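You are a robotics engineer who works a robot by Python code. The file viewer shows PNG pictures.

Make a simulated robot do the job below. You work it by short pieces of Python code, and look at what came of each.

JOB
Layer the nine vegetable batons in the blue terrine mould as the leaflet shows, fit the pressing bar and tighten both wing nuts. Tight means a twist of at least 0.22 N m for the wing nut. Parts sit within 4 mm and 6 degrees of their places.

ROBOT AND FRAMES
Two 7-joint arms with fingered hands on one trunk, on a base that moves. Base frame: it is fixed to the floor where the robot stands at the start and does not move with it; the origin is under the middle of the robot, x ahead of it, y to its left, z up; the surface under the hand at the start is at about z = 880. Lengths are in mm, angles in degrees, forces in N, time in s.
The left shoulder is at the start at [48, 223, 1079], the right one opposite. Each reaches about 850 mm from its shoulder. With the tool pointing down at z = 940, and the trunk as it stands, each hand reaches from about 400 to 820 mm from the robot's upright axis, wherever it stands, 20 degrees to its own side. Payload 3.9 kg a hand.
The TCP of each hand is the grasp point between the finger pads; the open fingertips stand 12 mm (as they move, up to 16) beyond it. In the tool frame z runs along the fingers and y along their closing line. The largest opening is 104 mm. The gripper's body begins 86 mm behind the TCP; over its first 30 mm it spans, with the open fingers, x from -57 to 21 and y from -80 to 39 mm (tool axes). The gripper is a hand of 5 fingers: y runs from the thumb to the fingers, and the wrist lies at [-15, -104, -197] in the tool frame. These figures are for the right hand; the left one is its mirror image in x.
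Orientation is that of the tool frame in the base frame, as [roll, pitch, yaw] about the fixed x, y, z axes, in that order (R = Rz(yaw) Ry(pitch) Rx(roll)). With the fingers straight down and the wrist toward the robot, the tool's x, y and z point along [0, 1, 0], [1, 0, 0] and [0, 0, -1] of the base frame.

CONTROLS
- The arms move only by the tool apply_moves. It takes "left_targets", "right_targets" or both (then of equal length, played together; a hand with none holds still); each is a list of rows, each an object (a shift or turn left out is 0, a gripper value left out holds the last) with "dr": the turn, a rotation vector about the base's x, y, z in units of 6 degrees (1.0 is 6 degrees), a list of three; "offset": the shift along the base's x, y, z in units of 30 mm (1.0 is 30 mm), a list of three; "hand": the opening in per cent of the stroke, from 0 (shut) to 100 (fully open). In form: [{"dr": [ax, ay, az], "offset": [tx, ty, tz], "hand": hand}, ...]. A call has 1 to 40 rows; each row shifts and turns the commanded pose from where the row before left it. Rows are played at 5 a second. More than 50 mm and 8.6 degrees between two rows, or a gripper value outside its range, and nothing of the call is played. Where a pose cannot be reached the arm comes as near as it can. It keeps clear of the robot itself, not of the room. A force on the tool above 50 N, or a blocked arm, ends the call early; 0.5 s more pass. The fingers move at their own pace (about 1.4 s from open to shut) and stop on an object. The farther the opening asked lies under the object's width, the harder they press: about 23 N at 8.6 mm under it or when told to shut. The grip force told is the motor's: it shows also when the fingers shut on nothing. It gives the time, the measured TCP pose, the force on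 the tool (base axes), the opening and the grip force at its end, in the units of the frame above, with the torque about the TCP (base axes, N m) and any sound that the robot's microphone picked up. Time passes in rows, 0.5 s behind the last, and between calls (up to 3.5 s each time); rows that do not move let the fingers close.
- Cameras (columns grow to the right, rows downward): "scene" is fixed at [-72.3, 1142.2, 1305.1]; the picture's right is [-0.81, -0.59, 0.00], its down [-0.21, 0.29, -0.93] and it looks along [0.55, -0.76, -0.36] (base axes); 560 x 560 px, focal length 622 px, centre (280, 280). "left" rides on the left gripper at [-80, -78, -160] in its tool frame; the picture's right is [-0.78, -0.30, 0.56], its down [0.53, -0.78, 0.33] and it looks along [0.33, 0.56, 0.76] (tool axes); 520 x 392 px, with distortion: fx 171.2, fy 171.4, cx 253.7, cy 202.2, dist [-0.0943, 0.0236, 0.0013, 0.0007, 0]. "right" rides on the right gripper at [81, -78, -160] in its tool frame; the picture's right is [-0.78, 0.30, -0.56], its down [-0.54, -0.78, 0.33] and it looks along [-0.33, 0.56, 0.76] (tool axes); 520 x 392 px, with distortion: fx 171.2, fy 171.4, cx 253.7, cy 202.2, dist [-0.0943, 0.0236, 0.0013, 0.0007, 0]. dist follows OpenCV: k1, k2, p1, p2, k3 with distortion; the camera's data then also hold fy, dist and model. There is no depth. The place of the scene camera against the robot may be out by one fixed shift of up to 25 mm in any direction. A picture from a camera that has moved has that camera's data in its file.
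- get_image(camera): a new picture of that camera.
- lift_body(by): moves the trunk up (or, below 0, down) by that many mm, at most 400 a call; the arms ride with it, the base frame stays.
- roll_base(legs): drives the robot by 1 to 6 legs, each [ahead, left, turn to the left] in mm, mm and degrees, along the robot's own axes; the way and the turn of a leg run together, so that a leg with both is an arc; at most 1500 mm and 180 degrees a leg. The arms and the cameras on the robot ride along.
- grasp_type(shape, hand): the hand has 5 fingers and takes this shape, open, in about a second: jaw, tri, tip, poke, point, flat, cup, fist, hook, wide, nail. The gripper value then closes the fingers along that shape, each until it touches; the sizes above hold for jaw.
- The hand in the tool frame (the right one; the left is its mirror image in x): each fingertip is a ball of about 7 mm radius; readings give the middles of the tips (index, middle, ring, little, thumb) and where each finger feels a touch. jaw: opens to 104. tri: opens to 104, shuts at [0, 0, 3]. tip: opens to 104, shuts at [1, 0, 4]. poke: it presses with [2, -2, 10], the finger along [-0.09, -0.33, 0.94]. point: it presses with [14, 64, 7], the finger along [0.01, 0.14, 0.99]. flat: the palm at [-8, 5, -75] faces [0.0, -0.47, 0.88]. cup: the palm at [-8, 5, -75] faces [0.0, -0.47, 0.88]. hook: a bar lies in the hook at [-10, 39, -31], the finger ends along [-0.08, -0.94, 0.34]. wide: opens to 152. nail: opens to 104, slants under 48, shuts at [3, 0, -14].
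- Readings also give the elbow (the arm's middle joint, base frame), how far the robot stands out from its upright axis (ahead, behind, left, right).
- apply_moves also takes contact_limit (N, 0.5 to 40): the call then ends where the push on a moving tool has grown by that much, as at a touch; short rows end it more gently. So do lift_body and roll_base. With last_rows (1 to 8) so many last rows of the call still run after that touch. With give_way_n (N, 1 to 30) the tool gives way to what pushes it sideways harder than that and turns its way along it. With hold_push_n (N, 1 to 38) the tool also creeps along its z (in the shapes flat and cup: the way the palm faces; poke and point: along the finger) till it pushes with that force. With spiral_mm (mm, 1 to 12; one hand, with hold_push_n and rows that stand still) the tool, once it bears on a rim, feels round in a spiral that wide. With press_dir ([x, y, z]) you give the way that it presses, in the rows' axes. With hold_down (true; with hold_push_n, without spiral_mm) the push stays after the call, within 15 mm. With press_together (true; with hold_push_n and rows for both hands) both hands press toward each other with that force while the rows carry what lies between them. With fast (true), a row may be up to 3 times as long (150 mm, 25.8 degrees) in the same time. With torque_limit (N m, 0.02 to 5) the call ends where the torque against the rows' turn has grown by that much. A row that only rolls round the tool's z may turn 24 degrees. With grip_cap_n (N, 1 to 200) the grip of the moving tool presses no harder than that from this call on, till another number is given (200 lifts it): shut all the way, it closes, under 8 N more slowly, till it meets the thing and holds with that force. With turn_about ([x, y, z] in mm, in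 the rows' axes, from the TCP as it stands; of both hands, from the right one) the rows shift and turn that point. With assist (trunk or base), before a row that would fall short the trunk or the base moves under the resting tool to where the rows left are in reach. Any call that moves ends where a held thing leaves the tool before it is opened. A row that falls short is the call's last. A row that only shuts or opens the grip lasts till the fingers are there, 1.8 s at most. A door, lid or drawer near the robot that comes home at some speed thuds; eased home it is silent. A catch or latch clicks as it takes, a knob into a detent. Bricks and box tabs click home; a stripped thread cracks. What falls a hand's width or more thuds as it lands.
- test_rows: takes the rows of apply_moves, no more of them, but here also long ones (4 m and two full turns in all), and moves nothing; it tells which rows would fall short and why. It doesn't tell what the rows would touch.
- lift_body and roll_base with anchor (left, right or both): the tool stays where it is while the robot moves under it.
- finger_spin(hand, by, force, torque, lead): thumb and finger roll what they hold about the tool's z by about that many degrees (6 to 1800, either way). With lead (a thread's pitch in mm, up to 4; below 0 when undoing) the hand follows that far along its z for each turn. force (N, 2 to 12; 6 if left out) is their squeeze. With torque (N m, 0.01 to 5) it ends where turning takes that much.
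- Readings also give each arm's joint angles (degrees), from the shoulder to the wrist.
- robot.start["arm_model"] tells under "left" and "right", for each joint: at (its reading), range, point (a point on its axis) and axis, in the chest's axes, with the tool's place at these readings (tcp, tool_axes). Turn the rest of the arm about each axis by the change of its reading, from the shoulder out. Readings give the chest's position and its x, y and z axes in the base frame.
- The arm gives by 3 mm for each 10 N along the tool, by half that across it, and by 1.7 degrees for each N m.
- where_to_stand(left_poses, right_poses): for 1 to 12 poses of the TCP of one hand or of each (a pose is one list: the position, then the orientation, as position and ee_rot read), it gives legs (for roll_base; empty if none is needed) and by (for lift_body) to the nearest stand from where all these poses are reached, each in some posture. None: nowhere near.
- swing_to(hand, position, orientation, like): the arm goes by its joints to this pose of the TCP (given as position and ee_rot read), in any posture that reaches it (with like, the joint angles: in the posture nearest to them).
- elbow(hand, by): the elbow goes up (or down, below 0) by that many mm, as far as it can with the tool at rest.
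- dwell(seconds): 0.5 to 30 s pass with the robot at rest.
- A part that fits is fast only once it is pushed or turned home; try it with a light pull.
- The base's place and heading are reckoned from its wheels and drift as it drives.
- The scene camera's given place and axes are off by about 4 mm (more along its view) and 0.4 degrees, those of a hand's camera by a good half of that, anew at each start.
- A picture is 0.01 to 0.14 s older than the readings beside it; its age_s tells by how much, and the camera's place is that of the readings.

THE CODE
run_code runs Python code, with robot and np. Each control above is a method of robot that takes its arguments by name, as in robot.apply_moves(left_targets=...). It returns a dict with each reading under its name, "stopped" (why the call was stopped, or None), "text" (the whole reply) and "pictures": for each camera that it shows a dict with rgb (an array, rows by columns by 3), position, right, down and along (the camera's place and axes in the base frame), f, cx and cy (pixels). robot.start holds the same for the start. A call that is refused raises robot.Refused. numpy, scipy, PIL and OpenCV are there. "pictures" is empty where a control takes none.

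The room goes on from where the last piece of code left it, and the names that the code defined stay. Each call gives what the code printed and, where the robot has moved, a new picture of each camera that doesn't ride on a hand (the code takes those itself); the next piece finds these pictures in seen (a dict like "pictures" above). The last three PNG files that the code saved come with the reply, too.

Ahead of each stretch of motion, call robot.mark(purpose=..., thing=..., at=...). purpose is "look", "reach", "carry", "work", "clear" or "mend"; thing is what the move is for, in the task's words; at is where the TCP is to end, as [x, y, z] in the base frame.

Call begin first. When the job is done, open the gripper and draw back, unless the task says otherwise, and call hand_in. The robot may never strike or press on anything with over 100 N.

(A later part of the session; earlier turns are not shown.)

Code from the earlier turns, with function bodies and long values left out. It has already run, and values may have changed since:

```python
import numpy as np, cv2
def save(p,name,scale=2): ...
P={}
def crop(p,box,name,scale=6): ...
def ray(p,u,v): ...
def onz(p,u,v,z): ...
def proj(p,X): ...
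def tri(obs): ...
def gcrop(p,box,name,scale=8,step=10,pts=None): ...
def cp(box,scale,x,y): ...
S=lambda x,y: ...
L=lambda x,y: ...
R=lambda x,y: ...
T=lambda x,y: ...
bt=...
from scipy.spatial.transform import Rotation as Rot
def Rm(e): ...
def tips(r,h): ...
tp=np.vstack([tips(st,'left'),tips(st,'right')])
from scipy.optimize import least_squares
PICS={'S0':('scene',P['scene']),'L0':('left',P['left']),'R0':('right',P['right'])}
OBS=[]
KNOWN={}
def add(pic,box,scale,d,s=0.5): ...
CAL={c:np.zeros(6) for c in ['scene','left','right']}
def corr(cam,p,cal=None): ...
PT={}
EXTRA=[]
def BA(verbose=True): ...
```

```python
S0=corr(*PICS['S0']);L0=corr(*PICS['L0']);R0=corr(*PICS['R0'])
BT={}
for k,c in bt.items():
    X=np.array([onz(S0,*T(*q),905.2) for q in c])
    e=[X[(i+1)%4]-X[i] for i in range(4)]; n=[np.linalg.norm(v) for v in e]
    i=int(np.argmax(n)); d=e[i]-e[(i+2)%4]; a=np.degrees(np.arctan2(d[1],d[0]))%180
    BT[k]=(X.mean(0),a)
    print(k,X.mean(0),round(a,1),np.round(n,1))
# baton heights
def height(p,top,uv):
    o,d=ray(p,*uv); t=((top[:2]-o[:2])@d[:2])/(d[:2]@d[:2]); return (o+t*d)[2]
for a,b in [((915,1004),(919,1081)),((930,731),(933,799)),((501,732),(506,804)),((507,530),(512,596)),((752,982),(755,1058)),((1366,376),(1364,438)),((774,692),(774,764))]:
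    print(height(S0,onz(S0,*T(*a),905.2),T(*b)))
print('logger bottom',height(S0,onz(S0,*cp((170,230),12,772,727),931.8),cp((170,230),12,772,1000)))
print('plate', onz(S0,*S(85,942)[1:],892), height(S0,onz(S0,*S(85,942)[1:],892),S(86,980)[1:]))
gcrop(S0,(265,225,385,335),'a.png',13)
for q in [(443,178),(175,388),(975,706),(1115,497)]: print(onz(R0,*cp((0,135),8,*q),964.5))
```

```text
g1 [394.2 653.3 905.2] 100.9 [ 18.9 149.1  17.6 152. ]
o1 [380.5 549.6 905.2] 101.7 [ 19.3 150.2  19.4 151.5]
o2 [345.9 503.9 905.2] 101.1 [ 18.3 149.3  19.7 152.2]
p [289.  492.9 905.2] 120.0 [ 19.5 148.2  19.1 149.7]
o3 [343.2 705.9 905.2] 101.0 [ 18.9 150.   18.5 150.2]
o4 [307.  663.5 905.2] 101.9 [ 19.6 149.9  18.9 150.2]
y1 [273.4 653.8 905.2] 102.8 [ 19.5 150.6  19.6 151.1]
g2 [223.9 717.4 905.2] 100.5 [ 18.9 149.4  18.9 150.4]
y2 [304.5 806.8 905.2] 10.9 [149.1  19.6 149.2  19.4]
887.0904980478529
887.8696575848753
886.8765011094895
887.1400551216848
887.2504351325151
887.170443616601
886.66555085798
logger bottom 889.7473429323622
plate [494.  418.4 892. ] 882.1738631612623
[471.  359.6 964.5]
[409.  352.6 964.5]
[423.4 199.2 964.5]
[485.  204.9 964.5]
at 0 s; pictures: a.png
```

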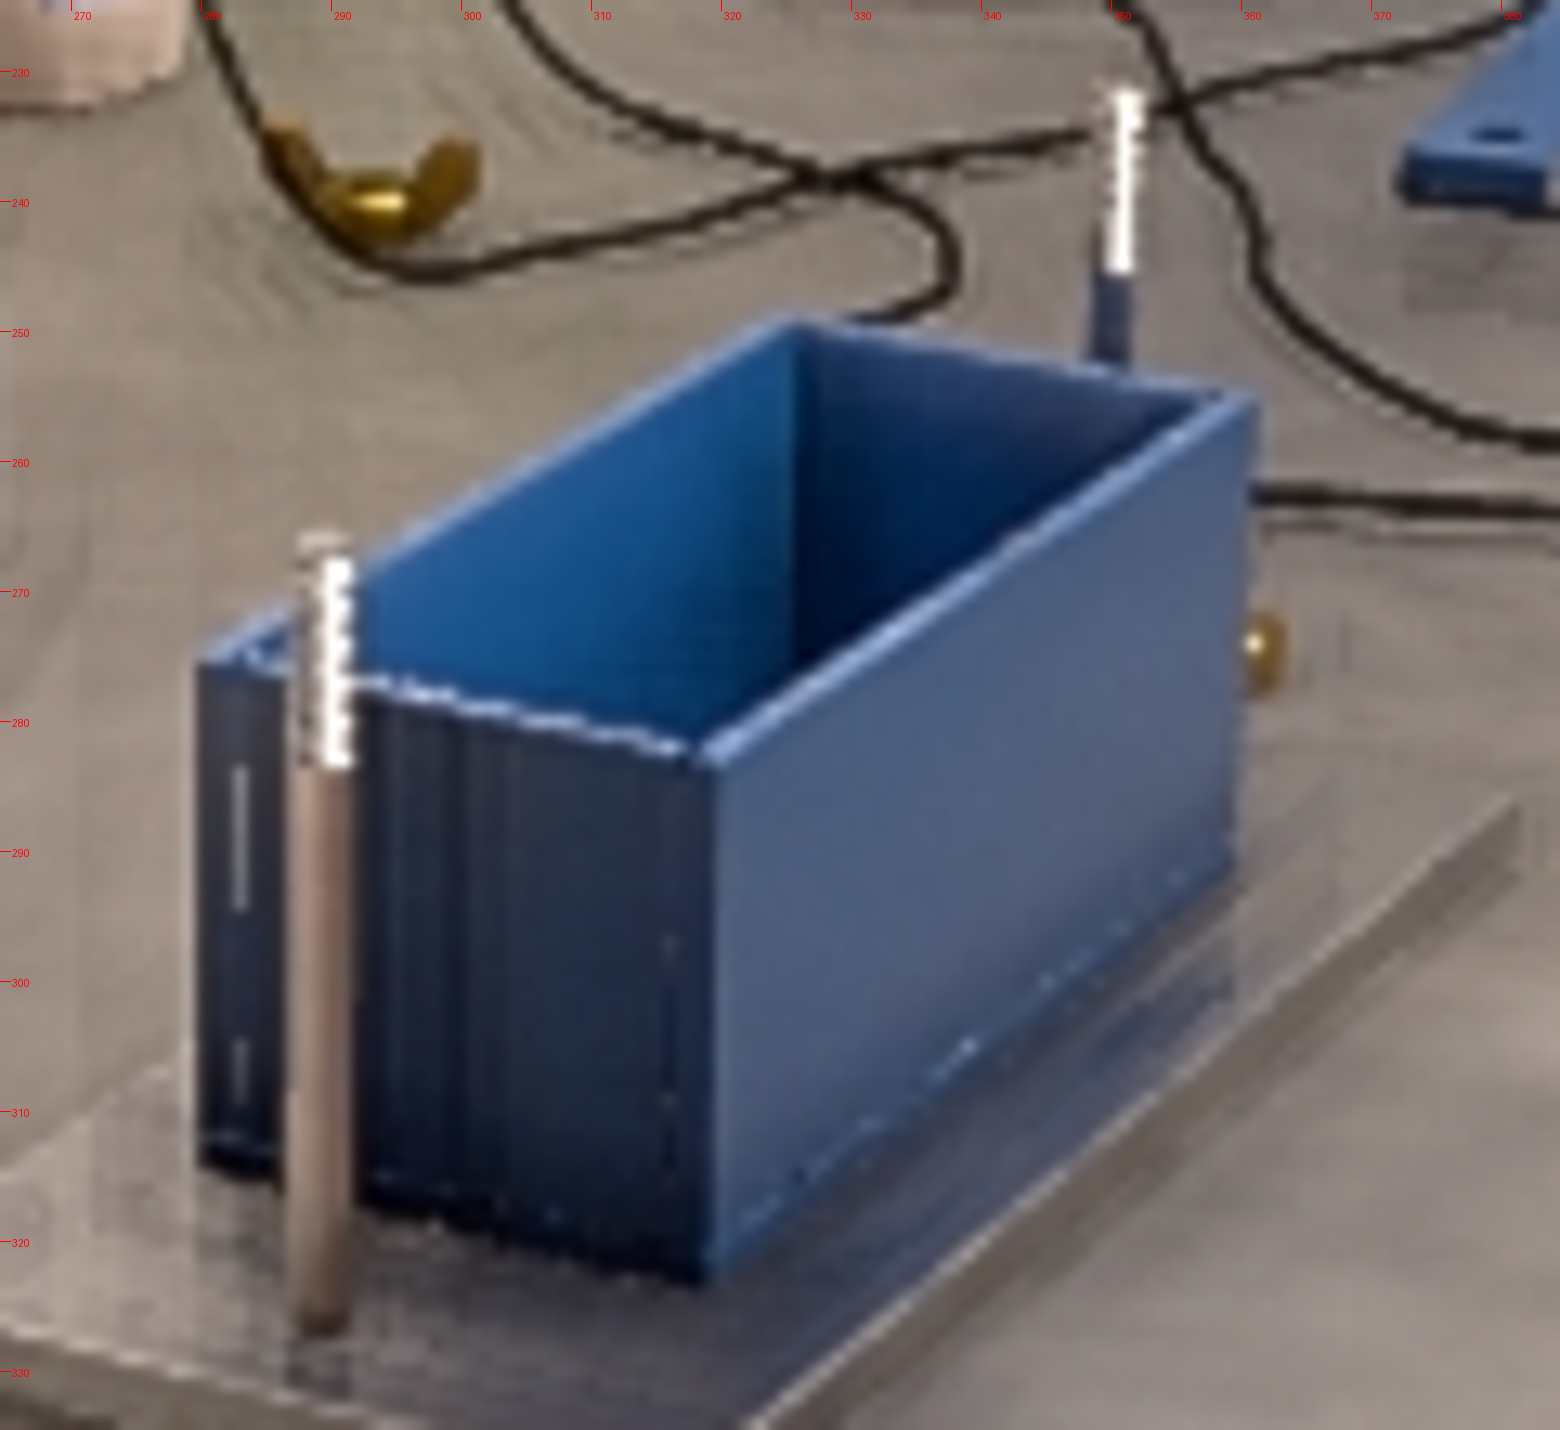

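```python
from scipy.spatial.transform import Slerp
from scipy.interpolate import PchipInterpolator
last=robot.start
CMD={h:[np.array(last[h+'_position'],float),Rot.from_euler('xyz',last[h+'_ee_rot'],degrees=True)] for h in ['left','right']}
def down(yaw,roll=180,pitch=0): return Rot.from_euler('xyz',[roll,pitch,yaw],degrees=True)
def mkrows(h,way,step=42,astep=7.5,start=None):
    # way: list of (pos, rot or None, hand or None[, step]); smooth path through them
    p0,r0=CMD[h] if start is None else start
    ps=[p0];rs=[r0];hs=[None];ns=[]
    for w in way:
        p=np.array(w[0],float); r=w[1] if len(w)>1 and w[1] is not None else rs[-1]
        s=w[3] if len(w)>3 else step
        ns.append(max(1,int(np.ceil(max(np.linalg.norm(p-ps[-1])/s,np.degrees((r*rs[-1].inv()).magnitude())/astep)-1e-6))))
        ps.append(p);rs.append(r);hs.append(w[2] if len(w)>2 else None)
    t=np.concatenate([[0],np.cumsum(ns)]); tt=np.arange(t[-1]+1)
    Pp=PchipInterpolator(t,np.array(ps))(tt) if len(t)>2 else np.array([ps[0]+(ps[1]-ps[0])*k/t[-1] for k in tt])
    if np.linalg.norm(np.diff(Pp,axis=0),axis=1).max()>49.5:
        return mkrows(h,way,step*.93,astep,start) if step>20 else 1/0
    Rr=Slerp(t,Rot.concatenate(rs))(tt); rows=[]
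    for k in range(1,len(tt)):
        row={'offset':((Pp[k]-Pp[k-1])/30).tolist(),'dr':(np.degrees((Rr[k]*Rr[k-1].inv()).as_rotvec())/6).tolist()}
        j=int(np.searchsorted(t,k))
        if hs[j] is not None: row['hand']=float(hs[j])
        rows.append(row)
    return rows,[ps[-1],rs[-1]]
def show(r,h):
    print('t',r['time'],'stopped',r['stopped'])
    for k in r:
        if k.startswith(h+'_') and 'elbow' not in k: print(' ',k,r[k])
    for k in r:
        if not k.startswith(('left_','right_')) and k not in ('time','stopped','text','pictures','chest axes','chest position','stands out','trunk travel left (down, up)','robot x, y, heading'): print(' ',k,r[k])
def meas(r,h): return [np.array(r[h+'_position'],float),Rot.from_euler('xyz',r[h+'_ee_rot'],degrees=True)]
def go(h,way,step=42,astep=7.5,still=0,quiet=False,**kw):
    global last
    rows,end=mkrows(h,way,step,astep)
    rows+= [{'offset':[0,0,0]} for _ in range(still)]
    last=robot.apply_moves(**{h+'_targets':rows},**kw)
    CMD[h]=end if last['stopped'] is None and 'hold_push_n' not in kw and 'give_way_n' not in kw else meas(last,h)
    if not quiet: show(last,h); print('  rows',len(rows),'cmd',CMD[h][0],'err',meas(last,h)[0]-CMD[h][0])
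    return last
def test(h,way,start=None):
    rows=[];p,r=CMD[h] if start is None else start
    for w in way:
        q=np.array(w[0],float); s=w[1] if len(w)>1 and w[1] is not None else r
        rows.append({'offset':((q-p)/30).tolist(),'dr':(np.degrees((s*r.inv()).as_rotvec())/6).tolist()}); p,r=q,s
    t=robot.test_rows(**{h+'_targets':rows}); return t['text']
MC=np.array([447.3,277.8]); MA=95.2
for k,(c,a) in BT.items():
    yaw=a if k!='y2' else a+180
    print(k,test('left',[([c[0],c[1],1020],down(yaw)),([c[0],c[1],902],None),([c[0],c[1],1020],None),([*MC,1020],down(MA)),([*MC,945],None)]))
```

```text
g1 every row is in reach
left fingertips at the last pose, as now bent (base frame): [[506.0, 275.0, 943.0], [506.0, 292.0, 942.0], [505.0, 309.0, 946.0], [501.0, 324.0, 965.0], [389.0, 270.0, 944.0]]
o1 every row is in reach
left fingertips at the last pose, as now bent (base frame): [[506.0, 275.0, 943.0], [506.0, 292.0, 942.0], [505.0, 309.0, 946.0], [501.0, 324.0, 965.0], [389.0, 270.0, 944.0]]
o2 every row is in reach
left fingertips at the last pose, as now bent (base frame): [[506.0, 275.0, 943.0], [506.0, 292.0, 942.0], [505.0, 309.0, 946.0], [501.0, 324.0, 965.0], [389.0, 270.0, 944.0]]
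p every row is in reach
left fingertips at the last pose, as now bent (base frame): [[506.0, 275.0, 943.0], [506.0, 292.0, 942.0], [505.0, 309.0, 946.0], [501.0, 324.0, 965.0], [389.0, 270.0, 944.0]]
o3 every row is in reach
left fingertips at the last pose, as now bent (base frame): [[506.0, 275.0, 943.0], [506.0, 292.0, 942.0], [505.0, 309.0, 946.0], [501.0, 324.0, 965.0], [389.0, 270.0, 944.0]]
o4 every row is in reach
left fingertips at the last pose, as now bent (base frame): [[506.0, 275.0, 943.0], [506.0, 292.0, 942.0], [505.0, 309.0, 946.0], [501.0, 324.0, 965.0], [389.0, 270.0, 944.0]]
y1 every row is in reach
left fingertips at the last pose, as now bent (base frame): [[506.0, 275.0, 943.0], [506.0, 292.0, 942.0], [505.0, 309.0, 946.0], [501.0, 324.0, 965.0], [389.0, 270.0, 944.0]]
g2 every row is in reach
left fingertips at the last pose, as now bent (base frame): [[506.0, 275.0, 943.0], [506.0, 292.0, 942.0], [505.0, 309.0, 946.0], [501.0, 324.0, 965.0], [389.0, 270.0, 944.0]]
y2 every row is in reach
left fingertips at the last pose, as now bent (base frame): [[506.0, 275.0, 943.0], [506.0, 292.0, 942.0], [505.0, 309.0, 946.0], [501.0, 324.0, 965.0], [389.0, 270.0, 944.0]]
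at 0 s; pictures: scene
```

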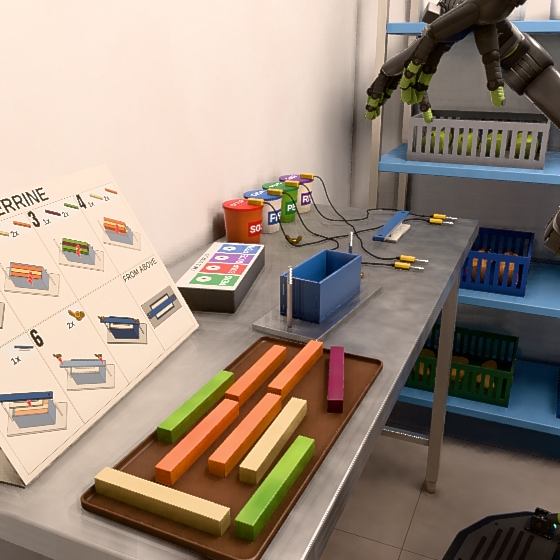

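```python
a=onz(S0,25,486,882); b=onz(S0,198.5,328,882); print(a,b,np.linalg.norm(a-b),np.degrees(np.arctan2(*(a-b)[1::-1])))
print(onz(R0,58,122,882))
# top right corner: perpendicular to the bottom edge
o,d=ray(S0,105,163.5); e=(a-b)/np.linalg.norm(a-b); t=((b-o)@e)/(d@e); c=o+t*d; print(c,np.linalg.norm(c-b))
LF=np.array([a,b,c,c+a-b])
print('table edge',onz(S0,478,220,882),onz(S0,303,557,882))
CAMT={}
for h,k in [('left','L0'),('right','R0')]:
    p=PICS[k][1]; pos,r=meas(robot.start,h); M=r.as_matrix()
    CAMT[h]=(M.T@(p['position']-pos),M.T@p['right'],M.T@p['down'],M.T@p['along'],p)
def vcam(h,pos,r):
    t,a1,a2,a3,p=CAMT[h]; M=r.as_matrix(); q=dict(p); q.update(position=np.array(pos)+M@t,right=M@a1,down=M@a2,along=M@a3); return q
p1=LF[0]+(b-a)*.125+(c-b)*.62
for pos,y in [([346,504,1000],101),([300,400,1130],96),([304,807,1000],191),([304,807,1000],11),([394,653,980],101),([224,717,980],101),([447,278,1000],95)]:
    print(pos,proj(vcam('left',pos,down(y)),np.vstack([LF,p1])).ravel())
```

```text
[449.6 864.8 882. ] [569.7 464.9 882. ] 417.5392065729291 106.7197996151128
[570.1 466.5 882. ]
[ 712.7  507.9 1145.8] 303.1363397497962
table edge [ 425.8 -472.1  882. ] [154.6 773.9 882. ]
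[346, 504, 1000] [171.5 244.  285.3 142.5 175.4   7.7  69.8 171.8 122.4 189.9]
[300, 400, 1130] [184.8 255.8 263.8 178.8 186.7 104.1 109.7 207.6 148.2 218.1]
[304, 807, 1000] [ 3.7e+02  1.8e+02  2.6e+12  2.1e+12  6.0e+01  1.4e+02  7.7e+08 -1.1e+09
  1.3e+03 -3.9e+02]
[304, 807, 1000] [ 231.8  297.2  194.8  166.3   77.5  156.9 -108.1  425.3  113.4  294.5]
[394, 653, 980] [ 199.8  246.4  365.4  111.2  237.  -216.7   68.3  148.3  139.8  173.9]
[224, 717, 980] [ 217.1  175.1  357.7   46.5  269.1 -338.   112.6   75.8  171.2  100.5]
[447, 278, 1000] [128.4 310.9 209.8 227.5  90.4 139.5  12.6 265.9  73.  273.9]
at 0 s; pictures: none, as the robot has not moved
```

```python
c,a=BT['o2']
robot.mark(purpose='reach',thing='orange baton',at=[float(c[0]),float(c[1]),902.0])
last=robot.grasp_type(shape='tri',hand='left'); show(last,'left')
go('left',[([335,480,1060],down(a-2),30),([c[0],c[1],965],down(a),30)])
def snap(name,cam):
    p=robot.get_image(camera=cam)['pictures'][cam]; PICS[name]=(cam,p); return corr(cam,p)
L1=snap('L1','left');S1=snap('S1','scene')
save(L1,'a.png',3); gcrop(S1,(200,150,460,420),'b.png',5,pts=tips(last,'left'))
print(last['text'])
```

```text
t 0.9 stopped None
  left_position [236.8, 284.3, 1252.1]
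  left_ee_rot [180.0, 0.1, 90.1]
  left_force [0.3, -0.1, 0.2]
  left_moment [-0.01, -0.02, 0.01]
  left_finger_gap 102.2
  left_gripper_force 0.1
  left_shape tri
  left_fingertips [[-7.9, 58.1, 3.9], [9.0, 59.0, 4.0], [25.0, -8.1, -50.4], [36.4, -9.0, -56.4], [0.3, -59.1, 1.4]]
  left_joint angles [33.4, 126.3, 39.5, 111.5, 132.4, -96.5, 40.7]
t 4.2 stopped None
  left_position [342.5, 498.7, 964.0]
  left_ee_rot [179.7, 0.2, 101.0]
  left_force [-0.5, -0.5, 0.8]
  left_moment [0.02, 0.01, 0.02]
  left_finger_gap 31.5
  left_gripper_force 0.0
  left_shape tri
  left_fingertips [[-9.6, 22.6, 4.3], [9.0, 21.6, 4.3], [24.1, -6.9, -54.4], [37.2, -8.6, -62.4], [0.3, -23.9, 3.6]]
  left_joint angles [-5.1, 62.4, 54.3, 122.5, 69.2, -101.6, 16.9]
  left joints allow a turn about the tool's z of [190.0, -60.0]
  rows 11 cmd [345.9 503.9 965. ] err [-3.4 -5.2 -1. ]
time: 4.2
left_position: [342.5, 498.7, 964.0]
left_ee_rot: [179.7, 0.2, 101.0]
left_force: [-0.5, -0.5, 0.8]
left_moment: [0.02, 0.01, 0.02]
left_finger_gap: 31.5
left_gripper_force: 0.0
left_shape: tri
left_fingertips: [[-9.6, 22.6, 4.3], [9.0, 21.6, 4.3], [24.1, -6.9, -54.4], [37.2, -8.6, -62.4], [0.3, -23.9, 3.6]]
left_joint angles: [-5.1, 62.4, 54.3, 122.5, 69.2, -101.6, 16.9]
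left_elbow: [30.2, 520.9, 941.4]
right_position: [434.0, 43.6, 1195.7]
right_ee_rot: [-179.8, 0.1, 90.0]
right_force: [0.0, -0.4, 0.2]
right_moment: [0.0, -0.04, -0.02]
right_finger_gap: 103.4
right_gripper_force: 0.0
right_shape: jaw
right_fingertips: [[5.6, 58.2, 2.7], [-11.0, 58.9, 4.7], [-28.3, 59.3, 0.1], [-43.2, 57.4, -19.3], [-0.5, -58.7, 1.3]]
right_joint angles: [134.9, 8.9, -75.9, 85.5, -90.6, 104.2, -103.4]
right_elbow: [303.5, -253.6, 1281.2]
left joints allow a turn about the tool's z of: [190.0, -60.0]
trunk travel left (down, up): [-200.0, 191.0]
robot x, y, heading: [-3.8, 1.6, 0.0]
stands out: [510.0, 415.0, 589.0, 318.0]
chest position: [9.0, 3.3, 1084.3]
chest axes: [[0.9914, -0.0003, -0.1306], [0.0, 1.0, -0.0022], [0.1306, 0.0022, 0.9914]]
at 4 s; pictures: scene, a.png, b.png
```

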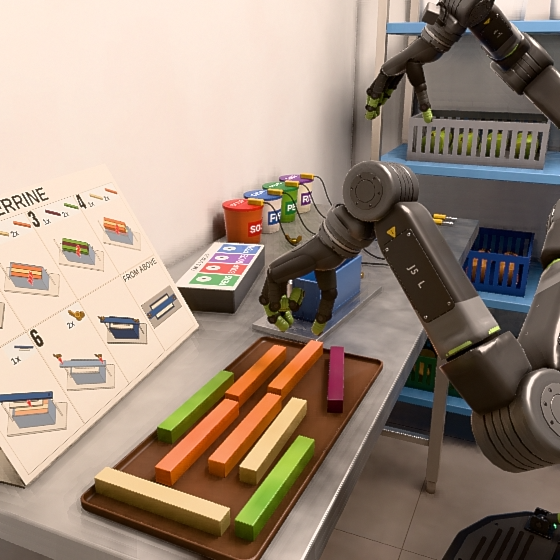

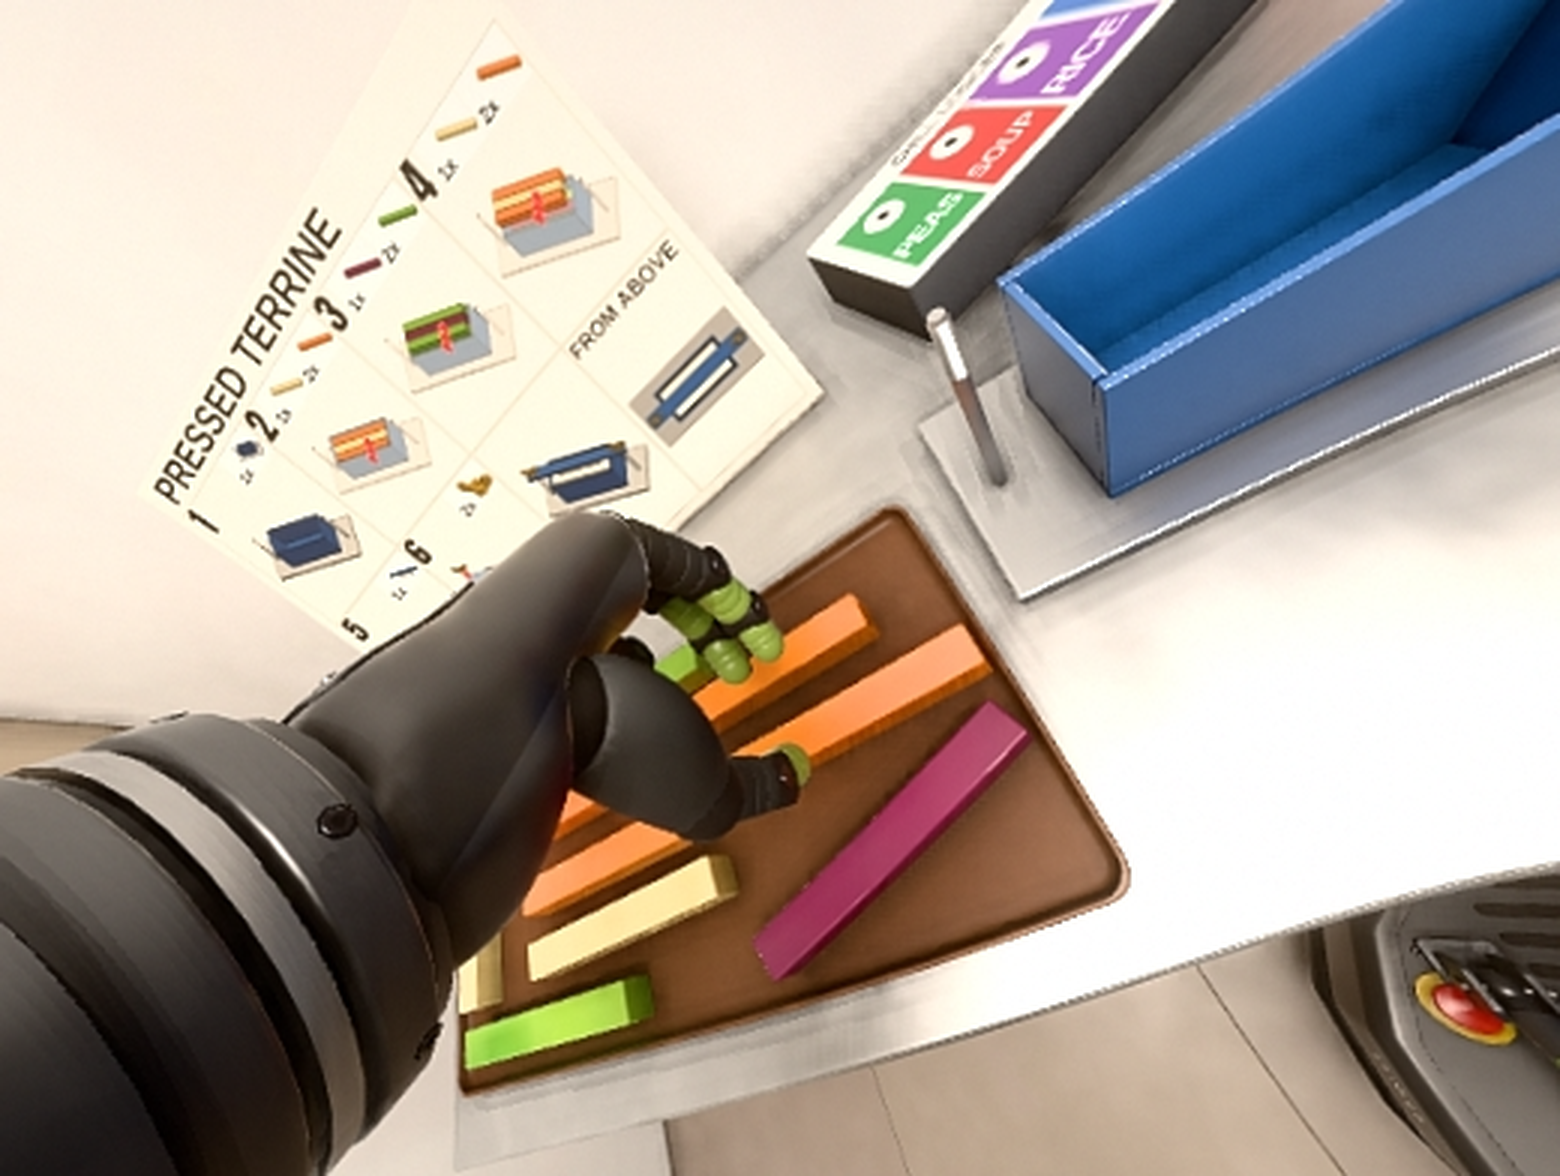

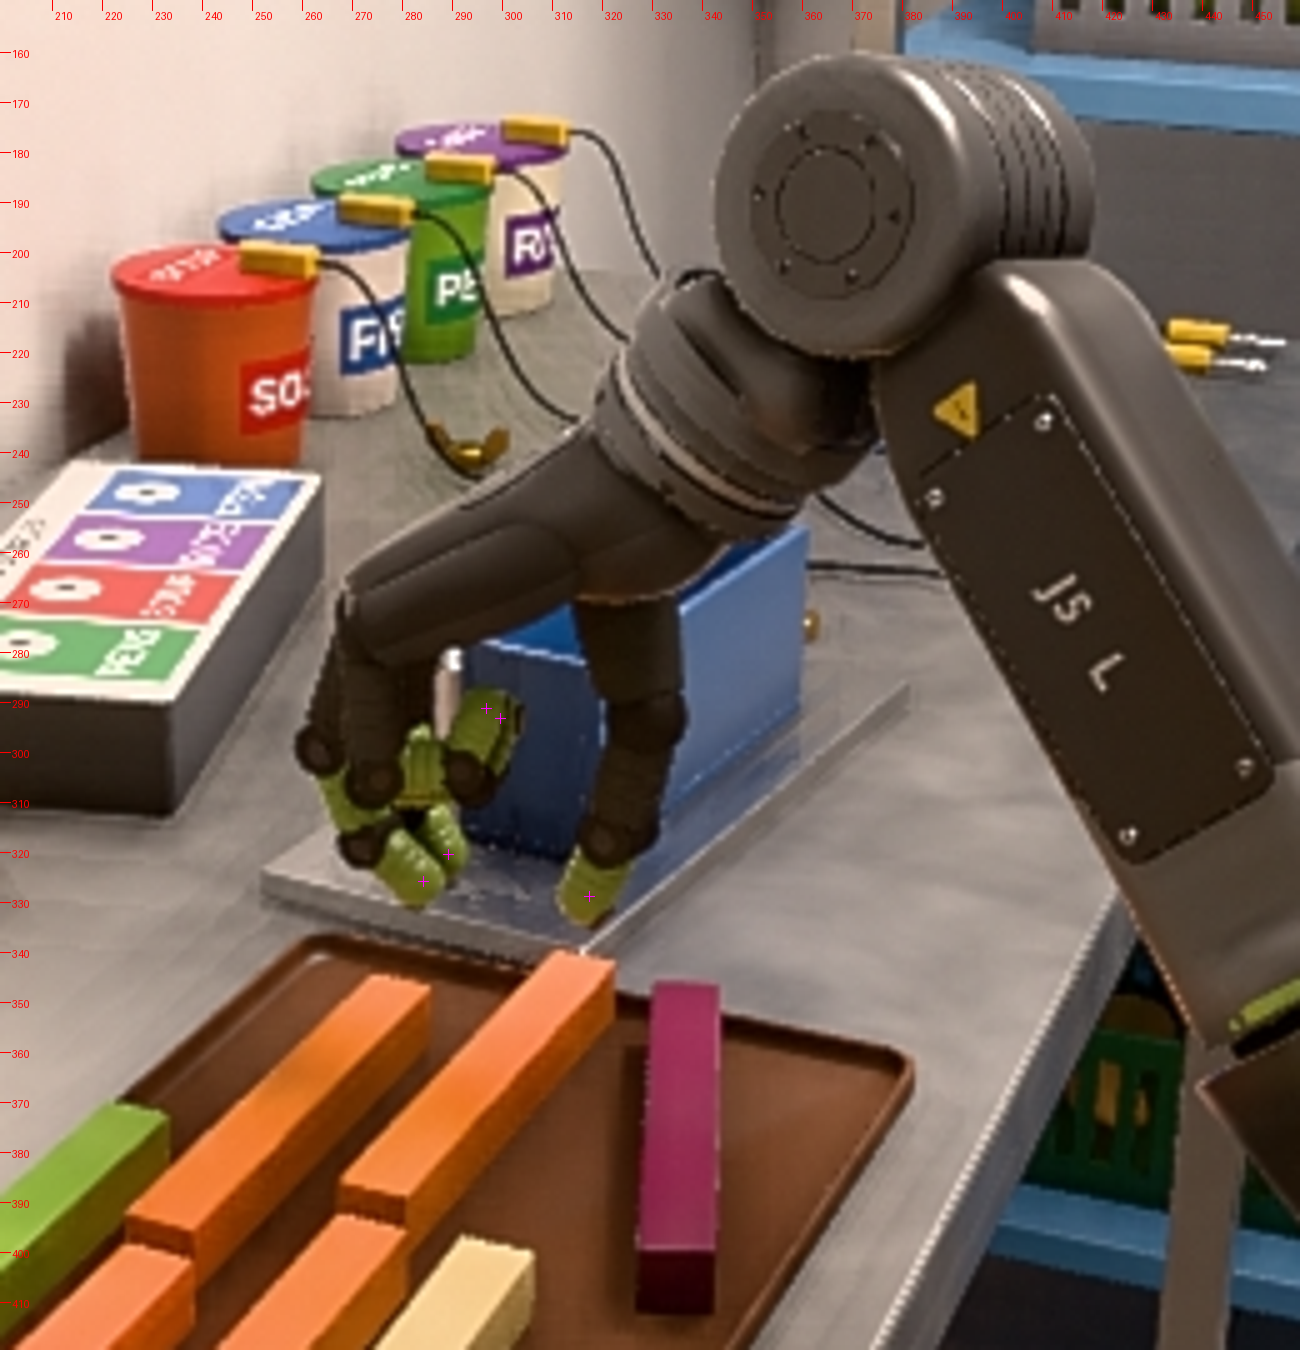

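```python
r=robot.get_image(camera='left'); print(r.keys()); print(r['text'])
def tcp_from_cam(h,p):
    t,a1,a2,a3,_=CAMT[h]; A=np.array([p['right'],p['down'],p['along']]).T; B=np.array([a1,a2,a3]).T
    r=Rot.from_matrix(A@np.linalg.inv(B)); return np.array(p['position'])-r.apply(t), r
for p in [PICS['L1'][1],r['pictures']['left']]:
    q=tcp_from_cam('left',p); print(q[0],q[1].as_euler('xyz',degrees=True),p['age_s'])
L2=snap('L2','left')
allp=np.array([v for k,v in PT.items() if k not in('Lth','Rth')])
gcrop(L2,(260,0,520,210),'a.png',6,pts=allp)
gcrop(L2,(140,160,390,375),'b.png',6,pts=allp)
gcrop(L2,(40,0,290,220),'c.png',6)
```

```text
dict_keys(['stopped', 'text', 'taken', 'pictures'])
taken
[341.9 500.  961.5] [179.9   0.1 101. ] 0.015
[341.9 500.  961.5] [179.9   0.1 101. ] 0.015
at 4 s; pictures: a.png, b.png, c.png
```

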